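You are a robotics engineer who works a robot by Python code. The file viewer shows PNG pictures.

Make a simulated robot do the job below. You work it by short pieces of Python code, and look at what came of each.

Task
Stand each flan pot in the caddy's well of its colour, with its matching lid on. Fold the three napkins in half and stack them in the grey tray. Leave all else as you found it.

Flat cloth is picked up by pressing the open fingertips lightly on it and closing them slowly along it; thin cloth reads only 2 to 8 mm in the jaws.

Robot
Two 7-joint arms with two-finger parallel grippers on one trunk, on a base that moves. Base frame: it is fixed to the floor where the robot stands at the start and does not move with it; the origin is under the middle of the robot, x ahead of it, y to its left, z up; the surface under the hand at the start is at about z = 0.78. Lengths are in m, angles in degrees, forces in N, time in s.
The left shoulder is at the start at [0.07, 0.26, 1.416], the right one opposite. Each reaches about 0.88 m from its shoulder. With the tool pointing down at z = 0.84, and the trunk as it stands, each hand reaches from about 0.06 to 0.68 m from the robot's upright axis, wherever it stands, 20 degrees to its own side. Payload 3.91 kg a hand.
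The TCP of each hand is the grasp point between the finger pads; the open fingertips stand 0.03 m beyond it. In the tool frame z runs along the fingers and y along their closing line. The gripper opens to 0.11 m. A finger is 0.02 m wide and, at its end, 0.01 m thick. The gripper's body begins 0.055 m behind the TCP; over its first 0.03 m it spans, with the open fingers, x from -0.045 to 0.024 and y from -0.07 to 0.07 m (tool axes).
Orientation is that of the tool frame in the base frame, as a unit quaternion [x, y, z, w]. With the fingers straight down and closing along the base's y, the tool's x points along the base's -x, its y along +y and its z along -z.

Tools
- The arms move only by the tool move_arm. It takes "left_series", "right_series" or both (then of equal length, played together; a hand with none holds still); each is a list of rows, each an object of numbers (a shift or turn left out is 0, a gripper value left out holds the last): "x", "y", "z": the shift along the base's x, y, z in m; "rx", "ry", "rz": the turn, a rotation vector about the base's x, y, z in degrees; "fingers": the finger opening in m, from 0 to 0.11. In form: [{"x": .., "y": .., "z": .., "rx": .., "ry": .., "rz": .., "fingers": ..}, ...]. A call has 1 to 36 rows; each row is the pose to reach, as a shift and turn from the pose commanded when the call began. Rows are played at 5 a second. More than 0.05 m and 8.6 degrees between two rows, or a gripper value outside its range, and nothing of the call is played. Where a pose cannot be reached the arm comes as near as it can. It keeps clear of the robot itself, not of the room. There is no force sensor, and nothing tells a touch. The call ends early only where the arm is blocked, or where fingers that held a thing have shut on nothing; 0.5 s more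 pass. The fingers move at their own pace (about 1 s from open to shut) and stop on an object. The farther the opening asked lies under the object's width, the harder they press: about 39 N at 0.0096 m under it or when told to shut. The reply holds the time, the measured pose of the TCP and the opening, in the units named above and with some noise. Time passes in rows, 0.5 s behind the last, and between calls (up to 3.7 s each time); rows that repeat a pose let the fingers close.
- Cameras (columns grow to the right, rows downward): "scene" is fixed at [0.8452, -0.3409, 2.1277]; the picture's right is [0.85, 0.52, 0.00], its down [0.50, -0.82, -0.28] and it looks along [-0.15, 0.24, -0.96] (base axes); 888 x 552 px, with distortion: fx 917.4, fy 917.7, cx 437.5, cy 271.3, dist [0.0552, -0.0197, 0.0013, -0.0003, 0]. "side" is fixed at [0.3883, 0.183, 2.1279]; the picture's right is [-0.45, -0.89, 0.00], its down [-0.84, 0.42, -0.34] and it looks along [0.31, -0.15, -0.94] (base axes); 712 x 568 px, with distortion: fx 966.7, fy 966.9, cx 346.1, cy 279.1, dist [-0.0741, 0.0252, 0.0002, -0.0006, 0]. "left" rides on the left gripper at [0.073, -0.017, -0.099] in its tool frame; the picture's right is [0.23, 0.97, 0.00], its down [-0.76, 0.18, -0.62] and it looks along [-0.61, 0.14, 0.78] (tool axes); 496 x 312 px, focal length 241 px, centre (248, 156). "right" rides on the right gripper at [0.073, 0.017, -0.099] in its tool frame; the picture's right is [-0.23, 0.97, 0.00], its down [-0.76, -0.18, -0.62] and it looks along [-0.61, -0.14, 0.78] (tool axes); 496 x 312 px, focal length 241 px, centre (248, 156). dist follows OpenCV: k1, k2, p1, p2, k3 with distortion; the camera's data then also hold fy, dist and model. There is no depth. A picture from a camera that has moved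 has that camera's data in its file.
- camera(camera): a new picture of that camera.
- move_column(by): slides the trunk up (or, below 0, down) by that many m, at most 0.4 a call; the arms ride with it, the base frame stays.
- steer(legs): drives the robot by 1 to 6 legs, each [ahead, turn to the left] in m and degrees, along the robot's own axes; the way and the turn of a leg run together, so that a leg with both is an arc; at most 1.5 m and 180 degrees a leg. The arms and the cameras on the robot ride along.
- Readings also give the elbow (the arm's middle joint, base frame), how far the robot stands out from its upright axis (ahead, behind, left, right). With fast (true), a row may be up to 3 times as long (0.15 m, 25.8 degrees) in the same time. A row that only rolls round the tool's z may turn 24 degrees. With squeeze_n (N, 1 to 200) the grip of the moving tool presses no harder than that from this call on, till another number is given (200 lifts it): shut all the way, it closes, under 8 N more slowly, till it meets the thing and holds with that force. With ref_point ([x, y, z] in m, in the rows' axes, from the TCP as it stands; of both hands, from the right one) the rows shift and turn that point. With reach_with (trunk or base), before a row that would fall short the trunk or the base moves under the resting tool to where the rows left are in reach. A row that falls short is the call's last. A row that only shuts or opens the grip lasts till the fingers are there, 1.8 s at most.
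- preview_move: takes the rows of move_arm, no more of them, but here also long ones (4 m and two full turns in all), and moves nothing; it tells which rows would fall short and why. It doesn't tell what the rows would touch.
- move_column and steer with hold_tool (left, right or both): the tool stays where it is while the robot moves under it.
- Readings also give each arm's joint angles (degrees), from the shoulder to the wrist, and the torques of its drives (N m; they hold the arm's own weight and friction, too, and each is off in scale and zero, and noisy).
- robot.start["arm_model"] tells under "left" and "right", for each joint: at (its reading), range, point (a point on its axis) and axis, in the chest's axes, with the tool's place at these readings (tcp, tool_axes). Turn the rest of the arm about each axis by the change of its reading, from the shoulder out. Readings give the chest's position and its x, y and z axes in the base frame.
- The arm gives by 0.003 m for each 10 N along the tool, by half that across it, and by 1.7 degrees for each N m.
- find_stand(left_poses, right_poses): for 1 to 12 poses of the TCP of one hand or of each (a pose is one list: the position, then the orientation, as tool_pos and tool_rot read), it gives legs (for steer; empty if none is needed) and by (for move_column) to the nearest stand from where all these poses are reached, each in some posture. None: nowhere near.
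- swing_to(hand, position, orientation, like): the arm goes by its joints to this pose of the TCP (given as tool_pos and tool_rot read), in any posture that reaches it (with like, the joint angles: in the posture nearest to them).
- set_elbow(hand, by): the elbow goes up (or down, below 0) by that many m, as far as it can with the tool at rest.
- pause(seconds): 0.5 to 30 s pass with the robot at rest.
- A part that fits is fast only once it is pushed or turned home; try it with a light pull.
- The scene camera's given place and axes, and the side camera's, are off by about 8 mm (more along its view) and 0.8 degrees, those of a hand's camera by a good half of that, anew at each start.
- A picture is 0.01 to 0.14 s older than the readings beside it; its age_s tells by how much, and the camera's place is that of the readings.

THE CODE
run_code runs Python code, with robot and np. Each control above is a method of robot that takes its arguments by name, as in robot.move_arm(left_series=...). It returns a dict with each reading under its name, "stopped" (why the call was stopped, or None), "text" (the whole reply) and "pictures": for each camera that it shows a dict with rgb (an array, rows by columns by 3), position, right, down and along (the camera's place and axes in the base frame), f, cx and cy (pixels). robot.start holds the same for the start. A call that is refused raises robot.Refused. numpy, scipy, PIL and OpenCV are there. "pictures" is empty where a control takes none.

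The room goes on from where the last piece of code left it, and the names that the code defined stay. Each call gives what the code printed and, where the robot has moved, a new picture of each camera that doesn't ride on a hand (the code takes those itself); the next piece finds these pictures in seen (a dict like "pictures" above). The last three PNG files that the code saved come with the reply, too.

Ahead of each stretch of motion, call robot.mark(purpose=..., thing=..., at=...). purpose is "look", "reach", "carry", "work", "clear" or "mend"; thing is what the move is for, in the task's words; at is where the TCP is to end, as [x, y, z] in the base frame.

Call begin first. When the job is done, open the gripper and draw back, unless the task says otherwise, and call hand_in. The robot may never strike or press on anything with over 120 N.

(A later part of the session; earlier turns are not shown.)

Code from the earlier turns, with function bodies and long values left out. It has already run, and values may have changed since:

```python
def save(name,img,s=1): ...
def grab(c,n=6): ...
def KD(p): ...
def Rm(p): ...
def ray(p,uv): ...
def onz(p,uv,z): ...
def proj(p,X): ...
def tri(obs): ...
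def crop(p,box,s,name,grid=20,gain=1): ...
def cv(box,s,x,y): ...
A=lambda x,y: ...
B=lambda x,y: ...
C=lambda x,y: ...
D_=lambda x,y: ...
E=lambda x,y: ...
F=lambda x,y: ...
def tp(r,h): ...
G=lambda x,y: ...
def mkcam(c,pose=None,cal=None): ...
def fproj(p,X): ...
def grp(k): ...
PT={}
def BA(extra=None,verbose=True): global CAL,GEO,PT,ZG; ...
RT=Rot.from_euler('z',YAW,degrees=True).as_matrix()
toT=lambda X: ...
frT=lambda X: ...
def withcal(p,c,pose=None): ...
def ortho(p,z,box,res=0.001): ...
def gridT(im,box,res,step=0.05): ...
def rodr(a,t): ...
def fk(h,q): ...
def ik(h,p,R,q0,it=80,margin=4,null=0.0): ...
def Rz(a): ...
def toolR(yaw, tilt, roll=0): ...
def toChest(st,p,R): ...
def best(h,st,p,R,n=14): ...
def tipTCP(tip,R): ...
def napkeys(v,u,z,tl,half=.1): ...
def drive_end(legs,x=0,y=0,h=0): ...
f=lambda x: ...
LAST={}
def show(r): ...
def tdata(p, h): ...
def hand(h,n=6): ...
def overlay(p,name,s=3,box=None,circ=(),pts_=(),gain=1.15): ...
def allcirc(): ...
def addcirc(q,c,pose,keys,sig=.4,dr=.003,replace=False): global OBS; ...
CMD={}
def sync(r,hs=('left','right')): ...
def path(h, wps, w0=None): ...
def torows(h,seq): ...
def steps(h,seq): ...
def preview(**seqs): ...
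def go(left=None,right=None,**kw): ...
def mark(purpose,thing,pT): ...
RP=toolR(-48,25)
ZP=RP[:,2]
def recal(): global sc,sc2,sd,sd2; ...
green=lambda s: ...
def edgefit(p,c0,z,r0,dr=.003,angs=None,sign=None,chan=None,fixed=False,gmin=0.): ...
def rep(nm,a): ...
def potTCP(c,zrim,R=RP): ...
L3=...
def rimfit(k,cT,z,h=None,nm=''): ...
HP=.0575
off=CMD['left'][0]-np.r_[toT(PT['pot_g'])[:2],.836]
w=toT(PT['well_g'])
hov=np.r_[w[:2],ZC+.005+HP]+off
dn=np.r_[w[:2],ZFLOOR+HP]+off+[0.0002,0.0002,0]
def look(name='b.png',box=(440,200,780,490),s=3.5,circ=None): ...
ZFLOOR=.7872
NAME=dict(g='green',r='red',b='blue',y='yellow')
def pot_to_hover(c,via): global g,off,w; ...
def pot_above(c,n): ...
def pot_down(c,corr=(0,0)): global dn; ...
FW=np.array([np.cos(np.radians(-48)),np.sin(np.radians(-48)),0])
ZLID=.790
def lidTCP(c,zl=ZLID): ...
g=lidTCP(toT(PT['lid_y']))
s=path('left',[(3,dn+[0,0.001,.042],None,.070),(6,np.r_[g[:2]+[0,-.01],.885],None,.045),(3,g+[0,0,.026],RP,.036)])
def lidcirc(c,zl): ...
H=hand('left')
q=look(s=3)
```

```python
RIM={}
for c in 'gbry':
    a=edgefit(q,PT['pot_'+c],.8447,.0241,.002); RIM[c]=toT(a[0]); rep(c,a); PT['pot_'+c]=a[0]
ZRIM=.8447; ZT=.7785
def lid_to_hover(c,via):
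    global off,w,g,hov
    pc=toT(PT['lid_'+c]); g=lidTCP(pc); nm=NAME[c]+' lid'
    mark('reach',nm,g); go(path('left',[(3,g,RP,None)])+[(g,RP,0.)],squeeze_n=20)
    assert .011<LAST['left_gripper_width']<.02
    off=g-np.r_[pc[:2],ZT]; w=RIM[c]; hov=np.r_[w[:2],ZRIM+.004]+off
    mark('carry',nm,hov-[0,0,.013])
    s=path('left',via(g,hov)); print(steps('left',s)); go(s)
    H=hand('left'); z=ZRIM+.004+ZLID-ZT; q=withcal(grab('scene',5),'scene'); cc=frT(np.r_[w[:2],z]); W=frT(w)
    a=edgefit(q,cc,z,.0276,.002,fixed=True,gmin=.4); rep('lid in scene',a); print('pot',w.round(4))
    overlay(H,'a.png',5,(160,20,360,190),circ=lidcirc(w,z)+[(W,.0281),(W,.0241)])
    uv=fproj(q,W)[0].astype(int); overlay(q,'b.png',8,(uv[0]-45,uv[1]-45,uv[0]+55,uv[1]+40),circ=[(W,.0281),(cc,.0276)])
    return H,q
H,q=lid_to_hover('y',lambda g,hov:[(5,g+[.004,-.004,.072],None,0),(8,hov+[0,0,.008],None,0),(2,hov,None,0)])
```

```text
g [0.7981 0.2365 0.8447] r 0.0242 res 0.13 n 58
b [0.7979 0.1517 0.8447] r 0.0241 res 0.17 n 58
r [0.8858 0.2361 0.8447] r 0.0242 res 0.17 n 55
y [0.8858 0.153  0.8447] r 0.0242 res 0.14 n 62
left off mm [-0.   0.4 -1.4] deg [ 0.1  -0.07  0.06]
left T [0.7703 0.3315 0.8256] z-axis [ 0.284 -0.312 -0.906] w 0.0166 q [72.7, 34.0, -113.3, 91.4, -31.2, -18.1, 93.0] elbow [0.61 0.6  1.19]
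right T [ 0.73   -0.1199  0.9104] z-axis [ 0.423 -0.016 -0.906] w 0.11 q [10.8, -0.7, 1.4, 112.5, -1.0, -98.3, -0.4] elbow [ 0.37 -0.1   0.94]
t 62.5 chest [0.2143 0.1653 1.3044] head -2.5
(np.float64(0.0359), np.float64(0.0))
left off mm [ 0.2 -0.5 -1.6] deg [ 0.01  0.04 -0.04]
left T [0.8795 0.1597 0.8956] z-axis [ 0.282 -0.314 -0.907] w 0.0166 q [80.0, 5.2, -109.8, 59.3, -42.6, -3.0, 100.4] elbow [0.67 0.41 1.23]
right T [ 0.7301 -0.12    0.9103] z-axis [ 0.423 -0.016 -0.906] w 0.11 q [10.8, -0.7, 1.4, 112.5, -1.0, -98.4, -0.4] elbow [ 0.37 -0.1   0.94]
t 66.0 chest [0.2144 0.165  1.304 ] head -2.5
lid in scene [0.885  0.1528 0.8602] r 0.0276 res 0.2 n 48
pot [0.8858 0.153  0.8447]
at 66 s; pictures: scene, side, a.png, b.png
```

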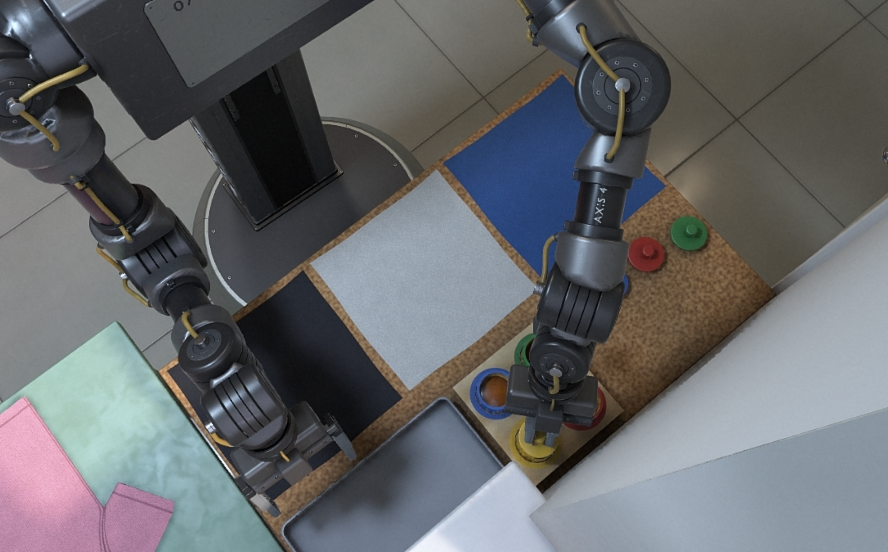

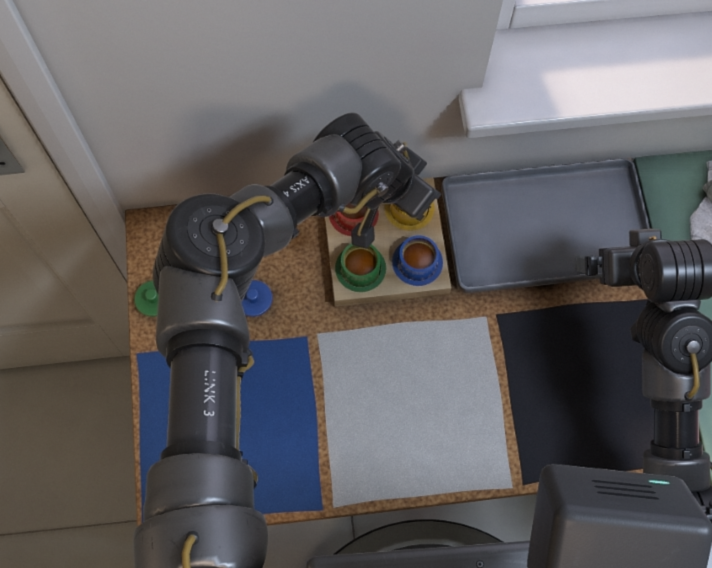

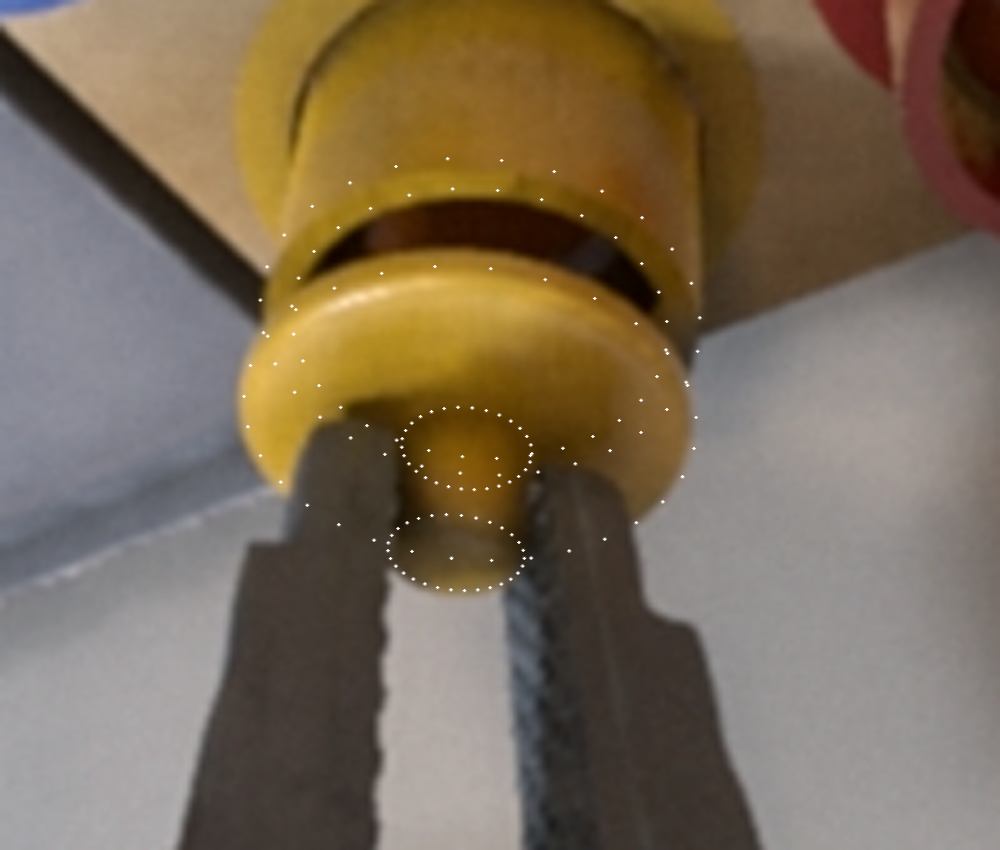

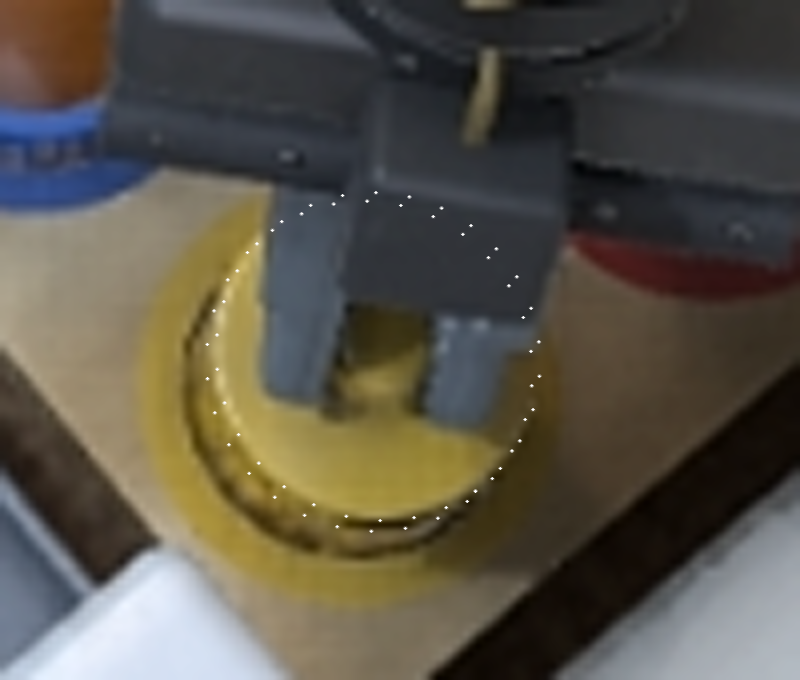

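```python
tq0=np.array(LAST['left_joint torques'])
dn=hov+[.0008,.0005,-.0145]
r=go(path('left',[(1,np.r_[dn[:2],hov[2]-.002],None,0),(4,dn,None,0)]))
print(tq0,r['left_joint torques'])
def force(h,r,tq0):
    t,R,P,Ax=fk(h,np.array(r[h+'_joint angles'])); J=np.cross(Ax,t-P)
    return np.linalg.lstsq(J,np.array(r[h+'_joint torques'])-tq0,rcond=None)[0].round(1)
print('F',force('left',r,tq0))
H=hand('left'); W=frT(w); overlay(H,'a.png',5,(160,20,360,190),circ=[(W,.0281)])
crop(H,(160,20,360,190),5,'b.png',grid=0,gain=1.3)
```

```text
left off mm [ 0.   0.2 -0.1] deg [-0.03 -0.04  0.13]
left T [0.8801 0.1609 0.8826] z-axis [ 0.284 -0.314 -0.906] w 0.0166 q [78.5, 4.6, -110.1, 57.2, -41.5, -2.7, 99.1] elbow [0.66 0.41 1.22]
right T [ 0.73   -0.12    0.9105] z-axis [ 0.423 -0.016 -0.906] w 0.11 q [10.8, -0.7, 1.4, 112.5, -1.0, -98.3, -0.4] elbow [ 0.37 -0.1   0.94]
t 67.3 chest [0.2141 0.1651 1.3041] head -2.5
[25.73 -2.05  7.25 -2.51  0.95 -0.04  0.23] [23.75, -2.22, 6.23, -2.11, 0.67, -0.04, 0.25]
F [-0.4 -0.3 -3.2]
at 67 s; pictures: scene, side, a.png, b.png
```

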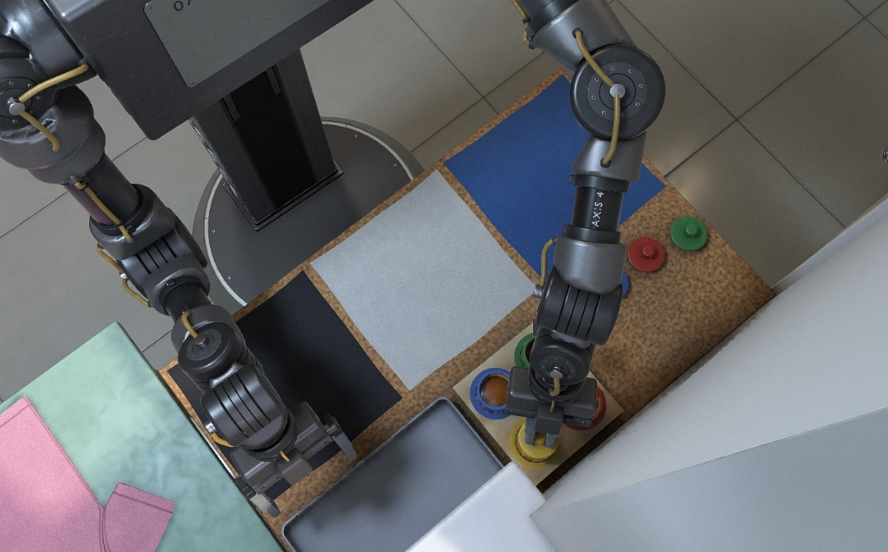

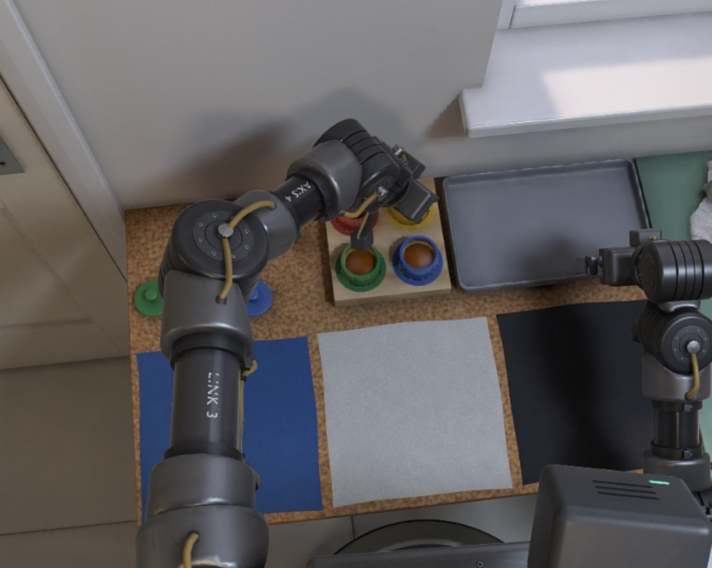

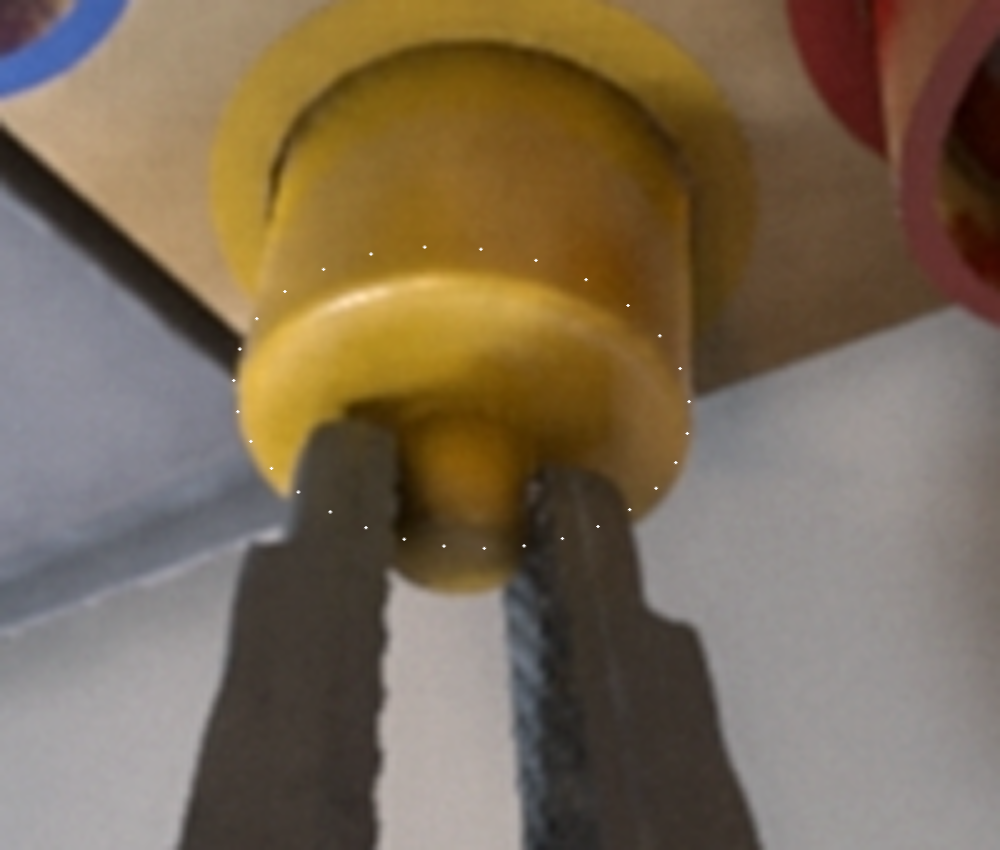

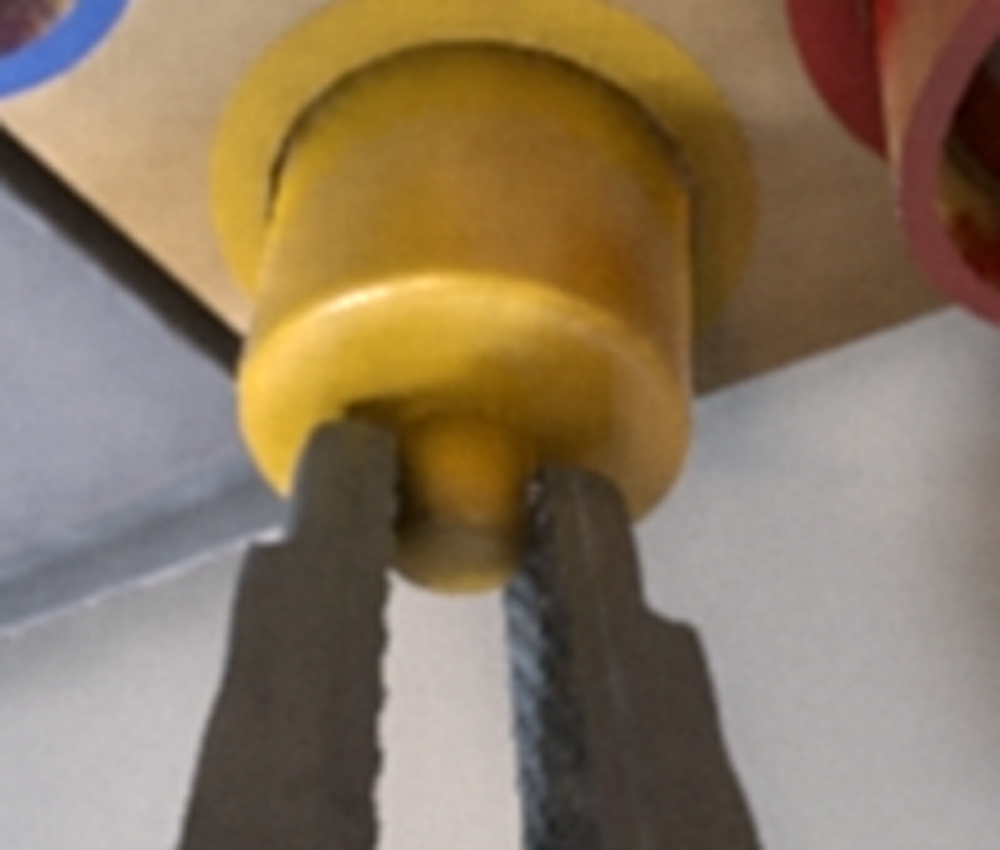

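```python
Hs=hand('left',12)
crop(Hs,(195,55,310,110),11,'a.png',grid=0,gain=1.4)
Hh=mkcam('left',(frT([.8795,.1597,.8956]),RT@RP)); Hn=mkcam('left',(frT([.8801,.1609,.8826]),RT@RP))
X=onz(Hh,cv((160,20),5,470,172),ZRIM)
print('pot rim near edge now at',fproj(Hn,X),'lid lower edge at',cv((160,20),5,465,250),'px per mm',fproj(Hn,X+[0,0,.001])-fproj(Hn,X))
col=Hs['rgb'][60:82,248:258].mean(1); print(np.c_[np.arange(60,82),col.round()])
```

```text
pot rim near edge now at [[248.97849834  71.32297683]] lid lower edge at [252.5  69.5] px per mm [[-0.17049309  1.39294624]]
[[ 60. 124.  88.  32.]
 [ 61. 124.  88.  31.]
 [ 62. 124.  89.  31.]
 [ 63. 124.  88.  31.]
 [ 64. 124.  88.  29.]
 [ 65. 123.  87.  28.]
 [ 66. 122.  86.  27.]
 [ 67. 122.  86.  26.]
 [ 68. 122.  86.  26.]
 [ 69. 122.  86.  25.]
 [ 70. 123.  87.  25.]
 [ 71. 126.  89.  26.]
 [ 72. 128.  92.  25.]
 [ 73. 135.  98.  26.]
 [ 74. 149. 113.  35.]
 [ 75. 166. 130.  47.]
 [ 76. 177. 141.  58.]
 [ 77. 179. 144.  61.]
 [ 78. 179. 145.  63.]
 [ 79. 181. 147.  68.]
 [ 80. 180. 146.  67.]
 [ 81. 176. 142.  62.]]
at 67 s; pictures: a.png
```

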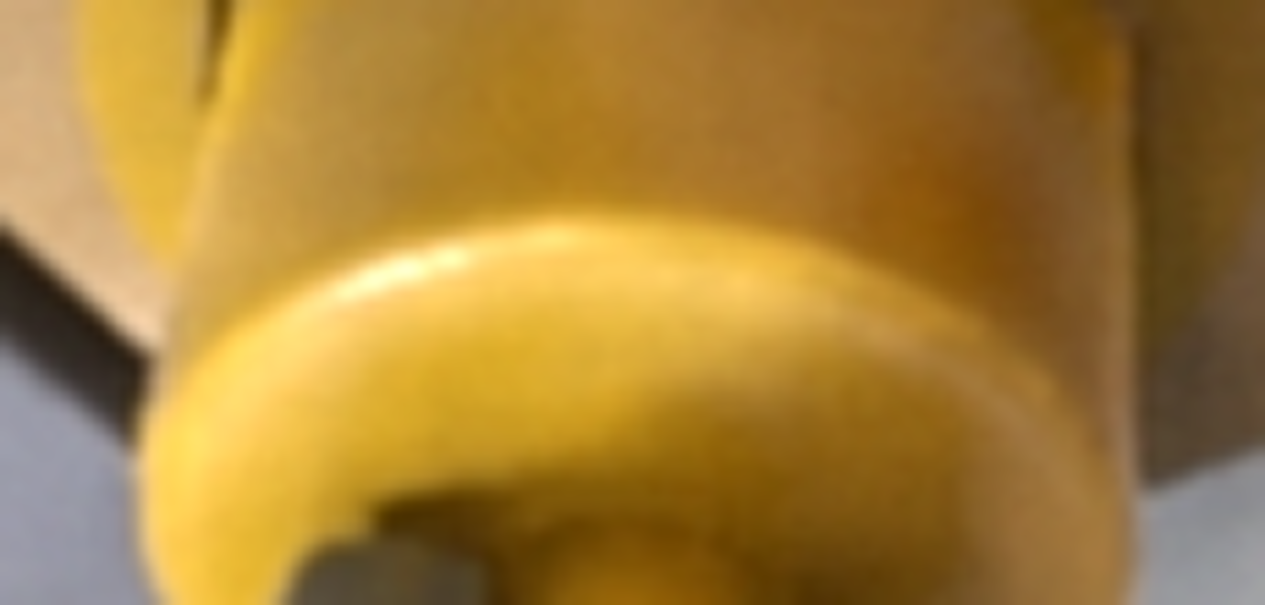

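```python
def lid_next(prev,c,n):
    global g
    mark('clear',NAME[prev]+' lid',dn+[0,0,.03]); go([(dn,RP,.036)])
    g=lidTCP(toT(PT['lid_'+c])); mark('reach',NAME[c]+' lid',g)
    s=path('left',[(3,dn+[-.002,0.003,.028],None,.036),(n,np.r_[.25*dn[:2]+.75*g[:2],.905],None,None),(5,g+[0,0,.026],RP,.036)]); print(steps('left',s)); go(s)
    H=hand('left'); a=edgefit(H,PT['lid_'+c],ZLID,.0283,.0025); rep('hand',a); print(toT(PT['lid_'+c]))
    overlay(H,'c.png',2,circ=lidcirc(toT(PT['lid_'+c]),ZLID))
    assert np.linalg.norm(a[0]-PT['lid_'+c])<.002 and len(a[3])>25
lid_next('y','b',6)
H,q=lid_to_hover('b',lambda g,hov:[(5,g+[.003,-.03,.072],None,0),(8,hov+[0,0,.008],None,0),(2,hov,None,0)])
```

```text
left off mm [ 0.1  0.2 -1.6] deg [ 0.01  0.04 -0.04]
left T [0.8802 0.161  0.8811] z-axis [ 0.282 -0.314 -0.907] w 0.0356 q [78.4, 4.6, -110.2, 57.0, -41.4, -2.7, 99.1] elbow [0.66 0.41 1.22]
right T [ 0.7302 -0.12    0.9101] z-axis [ 0.423 -0.016 -0.906] w 0.11 q [10.8, -0.7, 1.4, 112.5, -1.0, -98.4, -0.4] elbow [ 0.37 -0.1   0.94]
t 67.9 chest [0.2147 0.1651 1.304 ] head -2.5
(np.float64(0.0441), np.float64(0.0))
left off mm [ 0.3  0.  -1.6] deg [ 0.01  0.04 -0.04]
left T [0.7704 0.4042 0.8514] z-axis [ 0.282 -0.314 -0.907] w 0.0356 q [75.9, 44.0, -113.7, 95.0, -31.5, -13.4, 88.0] elbow [0.59 0.65 1.22]
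right T [ 0.7301 -0.1198  0.9104] z-axis [ 0.423 -0.016 -0.906] w 0.11 q [10.8, -0.7, 1.4, 112.5, -1.0, -98.2, -0.4] elbow [ 0.37 -0.1   0.94]
t 71.4 chest [0.2144 0.1653 1.3046] head -2.5
hand [0.7783 0.3962 0.79  ] r 0.0277 res 0.18 n 58
[0.77660719 0.39694051 0.78999402]
left off mm [ 0.  -0.2 -1.5] deg [-0.03 -0.04  0.13]
left T [0.7702 0.404  0.8255] z-axis [ 0.284 -0.314 -0.906] w 0.0166 q [73.6, 42.3, -115.5, 91.6, -27.9, -12.7, 86.5] elbow [0.59 0.64 1.21]
right T [ 0.7301 -0.1198  0.9104] z-axis [ 0.423 -0.016 -0.906] w 0.11 q [10.8, -0.7, 1.4, 112.5, -1.0, -98.3, -0.4] elbow [ 0.37 -0.1   0.94]
t 73.9 chest [0.2145 0.1653 1.3043] head -2.5
(np.float64(0.0381), np.float64(0.0))
left off mm [ 0.1 -0.3 -1.3] deg [ 0.01  0.04 -0.04]
left T [0.7915 0.1586 0.8959] z-axis [ 0.282 -0.314 -0.907] w 0.0166 q [79.3, 11.9, -107.7, 84.3, -45.6, -18.8, 111.2] elbow [0.67 0.46 1.22]
right T [ 0.7302 -0.12    0.9103] z-axis [ 0.423 -0.016 -0.906] w 0.11 q [10.8, -0.7, 1.4, 112.6, -1.0, -98.4, -0.4] elbow [ 0.37 -0.1   0.94]
t 77.2 chest [0.2146 0.1651 1.304 ] head -2.5
lid in scene [0.7975 0.1512 0.8602] r 0.0276 res 0.21 n 47
pot [0.7979 0.1517 0.8447]
at 77 s; pictures: scene, side, c.png, a.png, b.png
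```

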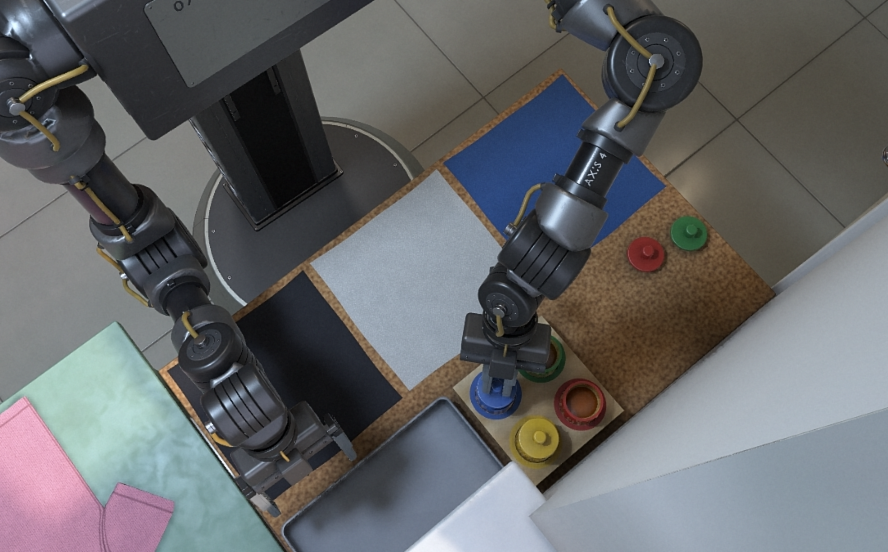

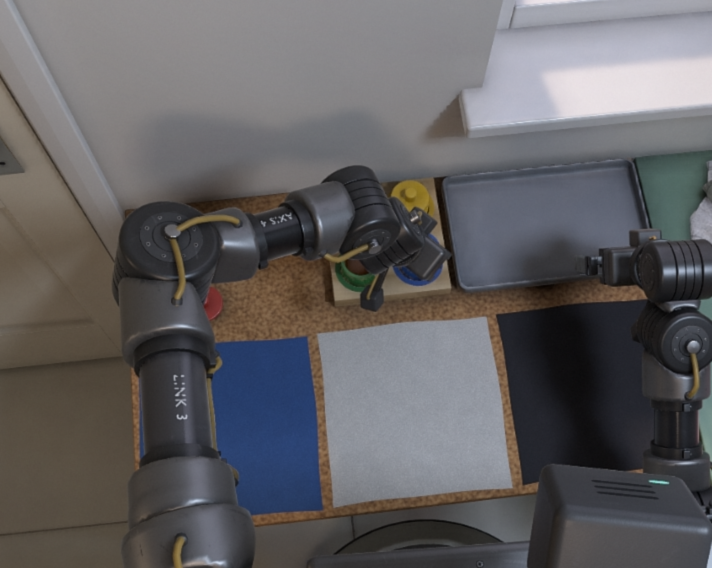

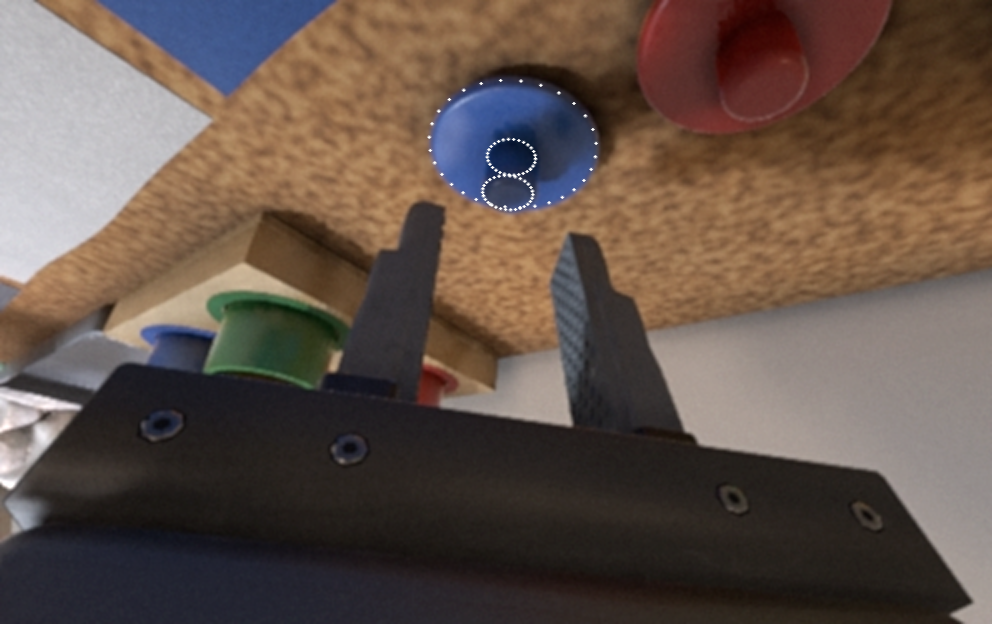

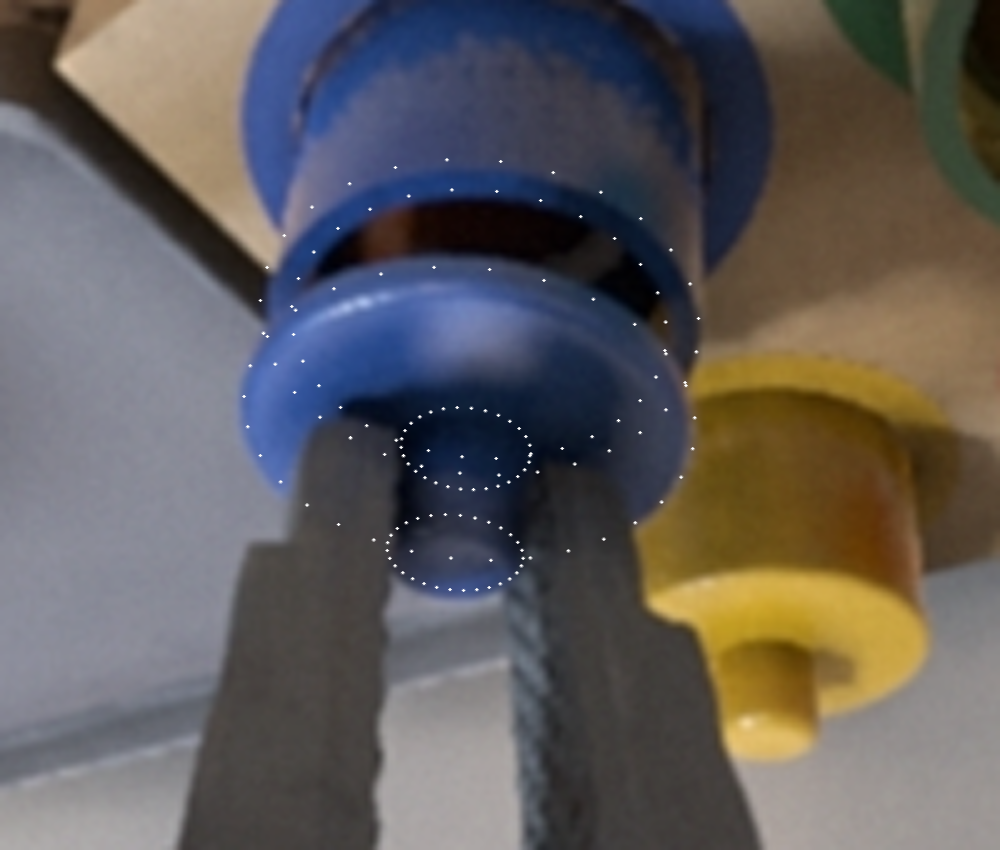

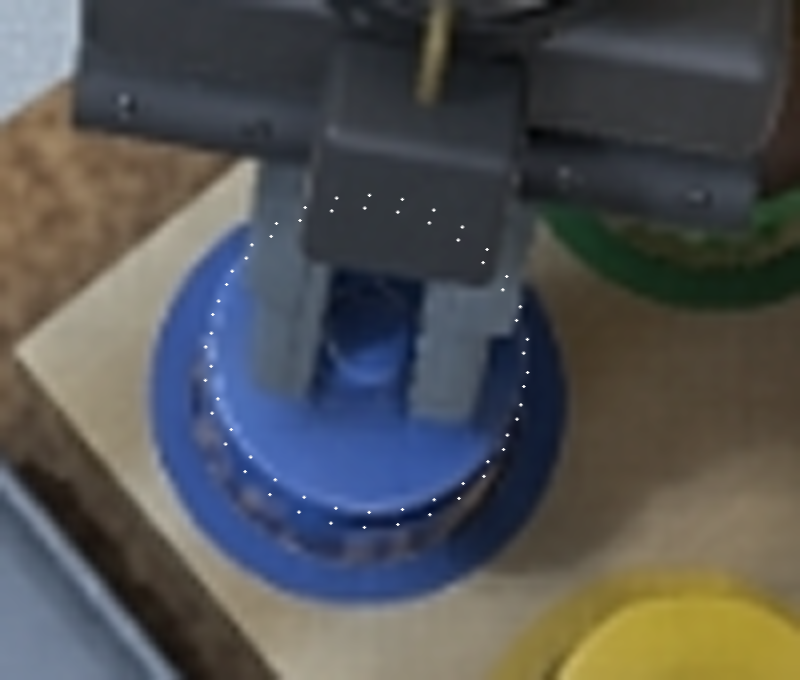

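```python
def lid_down(corr):
    global dn
    tq0=np.array(LAST['left_joint torques']); dn=hov+[corr[0],corr[1],-.0145]
    r=go(path('left',[(1,np.r_[dn[:2],hov[2]-.002],None,0),(3,dn,None,0)])); F_=force('left',r,tq0); print('F',F_)
    assert toT(r['left_tool_pos'])[2]-dn[2]<.0015 and abs(F_[2])<8
lid_down((.0004,.0005))
lid_next('b','r',7)
H,q=lid_to_hover('r',lambda g,hov:[(5,g+[.02,-.04,.068],None,0),(7,hov+[0,0,.007],None,0),(2,hov,None,0)])
```

```text
left off mm [ 0.1  0.  -0.5] deg [-0.03 -0.04  0.13]
left T [0.792  0.1594 0.8822] z-axis [ 0.284 -0.314 -0.906] w 0.0166 q [78.5, 11.4, -109.5, 82.7, -43.4, -18.5, 110.4] elbow [0.66 0.45 1.22]
right T [ 0.7301 -0.1199  0.9103] z-axis [ 0.423 -0.016 -0.906] w 0.11 q [10.8, -0.7, 1.4, 112.5, -1.0, -98.3, -0.4] elbow [ 0.37 -0.1   0.94]
t 78.2 chest [0.2143 0.1653 1.3043] head -2.5
F [ 0.1  0.5 -1.7]
left off mm [ 0.1  0.2 -1.7] deg [-0.03 -0.04  0.13]
left T [0.792  0.1596 0.881 ] z-axis [ 0.284 -0.314 -0.906] w 0.0356 q [78.4, 11.4, -109.6, 82.6, -43.2, -18.5, 110.3] elbow [0.66 0.45 1.22]
right T [ 0.7301 -0.12    0.9103] z-axis [ 0.423 -0.016 -0.906] w 0.11 q [10.8, -0.7, 1.4, 112.5, -1.0, -98.3, -0.4] elbow [ 0.37 -0.1   0.94]
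t 79.0 chest [0.2144 0.1651 1.3042] head -2.5
(np.float64(0.0446), np.float64(0.0))
left off mm [ 0.4 -0.9 -0.5] deg [-0.03 -0.04  0.13]
left T [0.7704 0.4763 0.8525] z-axis [ 0.284 -0.314 -0.906] w 0.0356 q [77.1, 51.3, -115.8, 92.7, -29.2, -6.4, 81.2] elbow [0.56 0.69 1.23]
right T [ 0.7301 -0.1198  0.9104] z-axis [ 0.423 -0.016 -0.906] w 0.11 q [10.9, -0.7, 1.4, 112.6, -1.0, -98.5, -0.4] elbow [ 0.38 -0.1   0.94]
t 83.1 chest [0.2144 0.1654 1.3034] head -2.5
hand [0.7783 0.4695 0.79  ] r 0.0276 res 0.38 n 55
[0.77649651 0.47004009 0.78999402]
left off mm [ 0.3 -0.7 -0.5] deg [-0.12 -0.04 -0.04]
left T [0.7703 0.4765 0.8265] z-axis [ 0.283 -0.316 -0.905] w 0.0166 q [73.6, 49.7, -115.6, 89.0, -26.6, -5.9, 79.3] elbow [0.56 0.68 1.21]
right T [ 0.73   -0.1198  0.9104] z-axis [ 0.423 -0.016 -0.906] w 0.11 q [10.9, -0.7, 1.4, 112.6, -1.0, -98.5, -0.4] elbow [ 0.38 -0.1   0.94]
t 85.4 chest [0.2144 0.1653 1.3034] head -2.5
(np.float64(0.0422), np.float64(0.0))
left off mm [ 0.1 -0.4 -1.3] deg [-0.11  0.09  0.1 ]
left T [0.8794 0.2429 0.8959] z-axis [ 0.282 -0.315 -0.906] w 0.0166 q [80.6, 16.8, -109.4, 68.4, -41.3, -3.6, 96.7] elbow [0.66 0.49 1.23]
right T [ 0.7301 -0.1199  0.9103] z-axis [ 0.423 -0.016 -0.906] w 0.11 q [10.9, -0.7, 1.4, 112.6, -1.0, -98.4, -0.4] elbow [ 0.37 -0.1   0.94]
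t 88.5 chest [0.2146 0.1653 1.3038] head -2.5
lid in scene [0.885  0.2356 0.8602] r 0.0276 res 0.23 n 45
pot [0.8858 0.2361 0.8447]
at 89 s; pictures: scene, side, c.png, a.png, b.png
```

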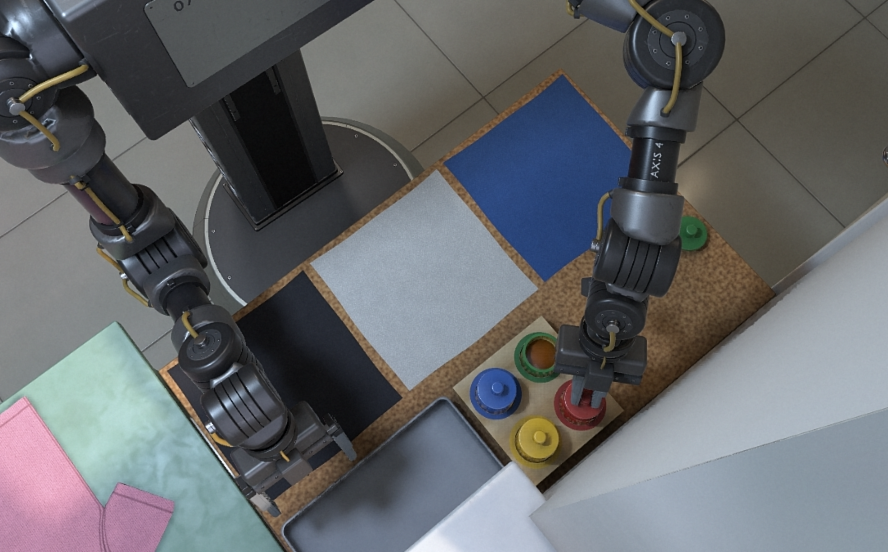

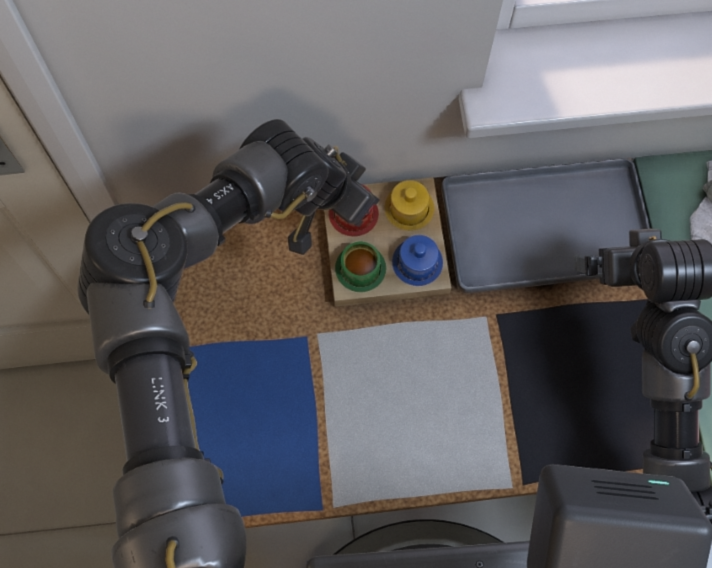

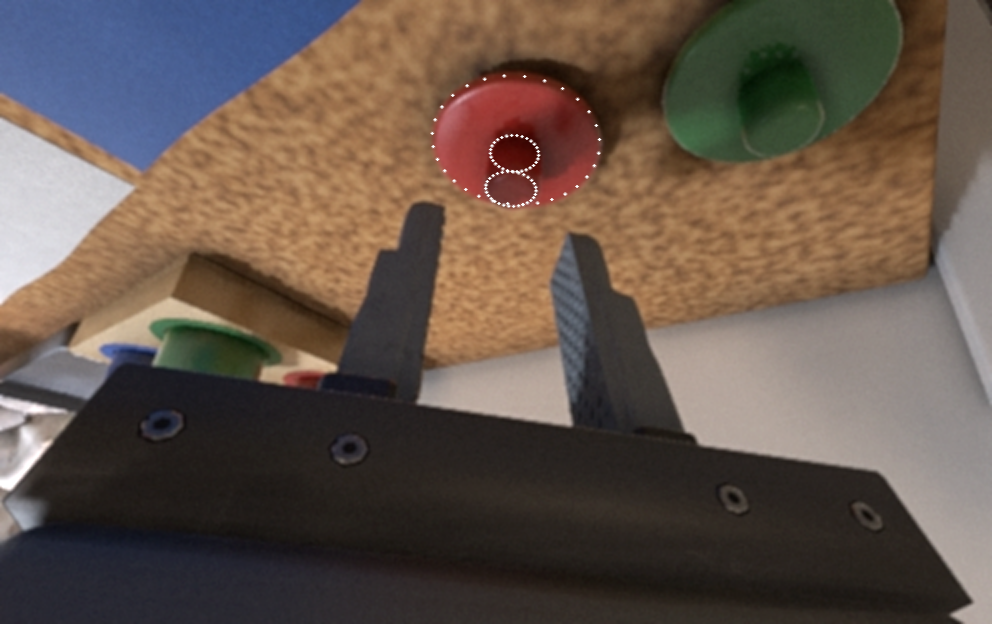

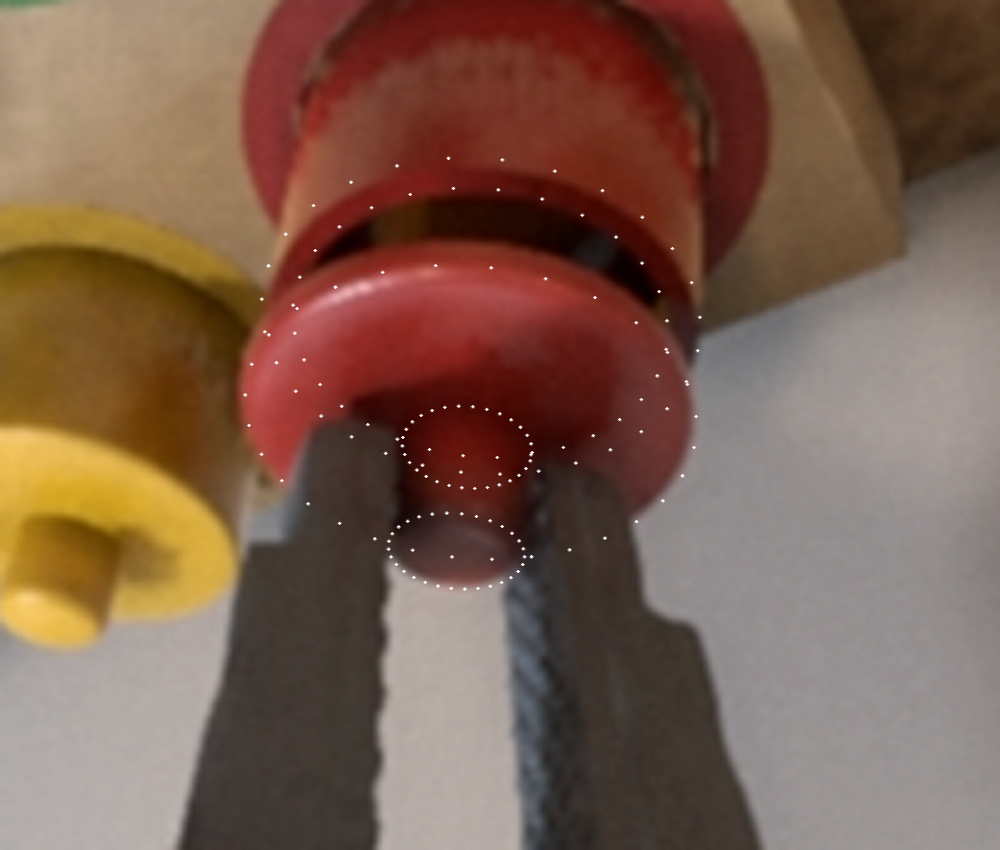

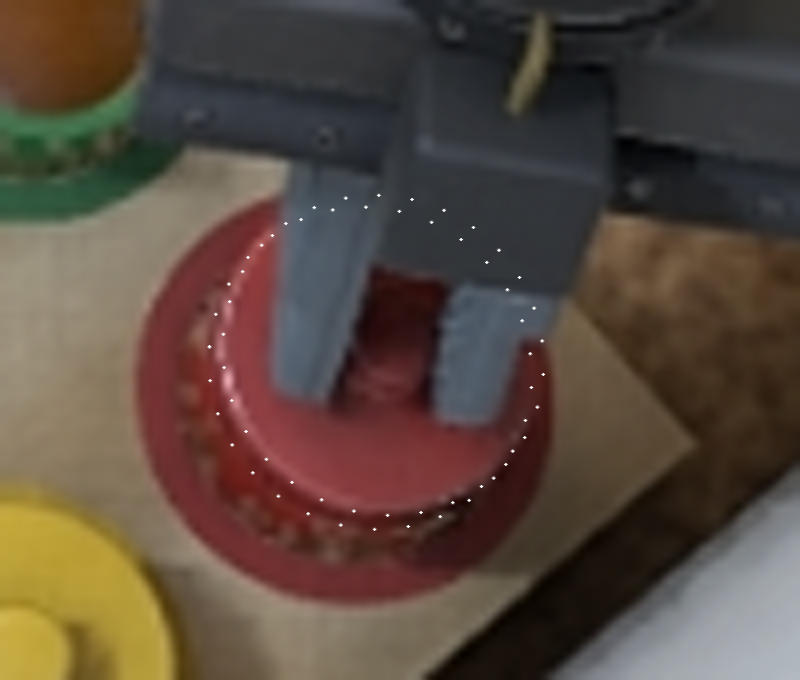

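```python
hov=hov+[0,0,.0007]
lid_down((.0008,.0004))
lid_next('r','g',7)
H,q=lid_to_hover('g',lambda g,hov:[(5,g+[.001,-.06,.062],None,0),(9,hov+[0,0,.007],None,0),(2,hov,None,0)])
```

```text
left off mm [ 0.2 -0.9  0.1] deg [-0.12 -0.04 -0.04]
left T [0.8803 0.2428 0.8835] z-axis [ 0.283 -0.316 -0.905] w 0.0166 q [79.2, 16.2, -109.6, 66.5, -40.2, -3.4, 95.5] elbow [0.66 0.48 1.22]
right T [ 0.7302 -0.12    0.9103] z-axis [ 0.423 -0.016 -0.906] w 0.11 q [10.9, -0.7, 1.4, 112.6, -1.0, -98.4, -0.4] elbow [ 0.37 -0.1   0.94]
t 89.5 chest [0.2145 0.165  1.3039] head -2.5
F [ 2.7 -1.7 -4.5]
left off mm [ 0.3 -0.8 -1.3] deg [-0.14 -0.01  0.11]
left T [0.8804 0.2429 0.8821] z-axis [ 0.284 -0.316 -0.905] w 0.0356 q [79.0, 16.1, -109.7, 66.2, -40.1, -3.3, 95.3] elbow [0.66 0.48 1.22]
right T [ 0.7301 -0.1199  0.9103] z-axis [ 0.423 -0.016 -0.906] w 0.11 q [10.9, -0.7, 1.4, 112.6, -1.0, -98.4, -0.4] elbow [ 0.37 -0.1   0.94]
t 90.3 chest [0.2144 0.1652 1.3038] head -2.5
(np.float64(0.0449), np.float64(0.0))
left off mm [ 0.   0.4 -1.2] deg [-0.23  0.1   0.02]
left T [0.7864 0.5513 0.8518] z-axis [ 0.281 -0.318 -0.906] w 0.0356 q [76.9, 55.2, -115.8, 83.1, -28.9, 4.2, 73.2] elbow [0.54 0.71 1.24]
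right T [ 0.7302 -0.1197  0.9104] z-axis [ 0.423 -0.016 -0.906] w 0.11 q [10.9, -0.7, 1.4, 112.6, -1.0, -98.5, -0.4] elbow [ 0.38 -0.1   0.94]
t 93.7 chest [0.2145 0.1654 1.3035] head -2.5
hand [0.7943 0.5433 0.79  ] r 0.0276 res 0.25 n 50
[0.79281927 0.54375123 0.78999402]
left off mm [ 0.6 -0.6 -0.6] deg [-0.23  0.1   0.02]
left T [0.7869 0.5503 0.8264] z-axis [ 0.281 -0.318 -0.906] w 0.0166 q [73.3, 53.3, -115.3, 79.4, -26.4, 4.9, 72.2] elbow [0.54 0.7  1.22]
right T [ 0.7301 -0.1198  0.9104] z-axis [ 0.423 -0.016 -0.906] w 0.11 q [10.9, -0.7, 1.4, 112.6, -1.0, -98.4, -0.4] elbow [ 0.38 -0.1   0.94]
t 96.0 chest [0.2144 0.1653 1.3035] head -2.5
(np.float64(0.0375), np.float64(0.0))
left off mm [ 0.4 -0.4 -0.9] deg [-0.23  0.1   0.02]
left T [0.792  0.2432 0.8963] z-axis [ 0.281 -0.318 -0.906] w 0.0166 q [79.8, 24.0, -108.6, 91.9, -43.0, -18.1, 105.9] elbow [0.65 0.53 1.23]
right T [ 0.7302 -0.1199  0.9103] z-axis [ 0.423 -0.016 -0.906] w 0.11 q [10.9, -0.7, 1.4, 112.6, -1.0, -98.5, -0.4] elbow [ 0.38 -0.1   0.94]
t 99.5 chest [0.2145 0.1652 1.3035] head -2.5
lid in scene [0.798  0.2362 0.8602] r 0.0276 res 0.19 n 42
pot [0.7981 0.2365 0.8447]
at 100 s; pictures: scene, side, c.png, a.png, b.png
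```

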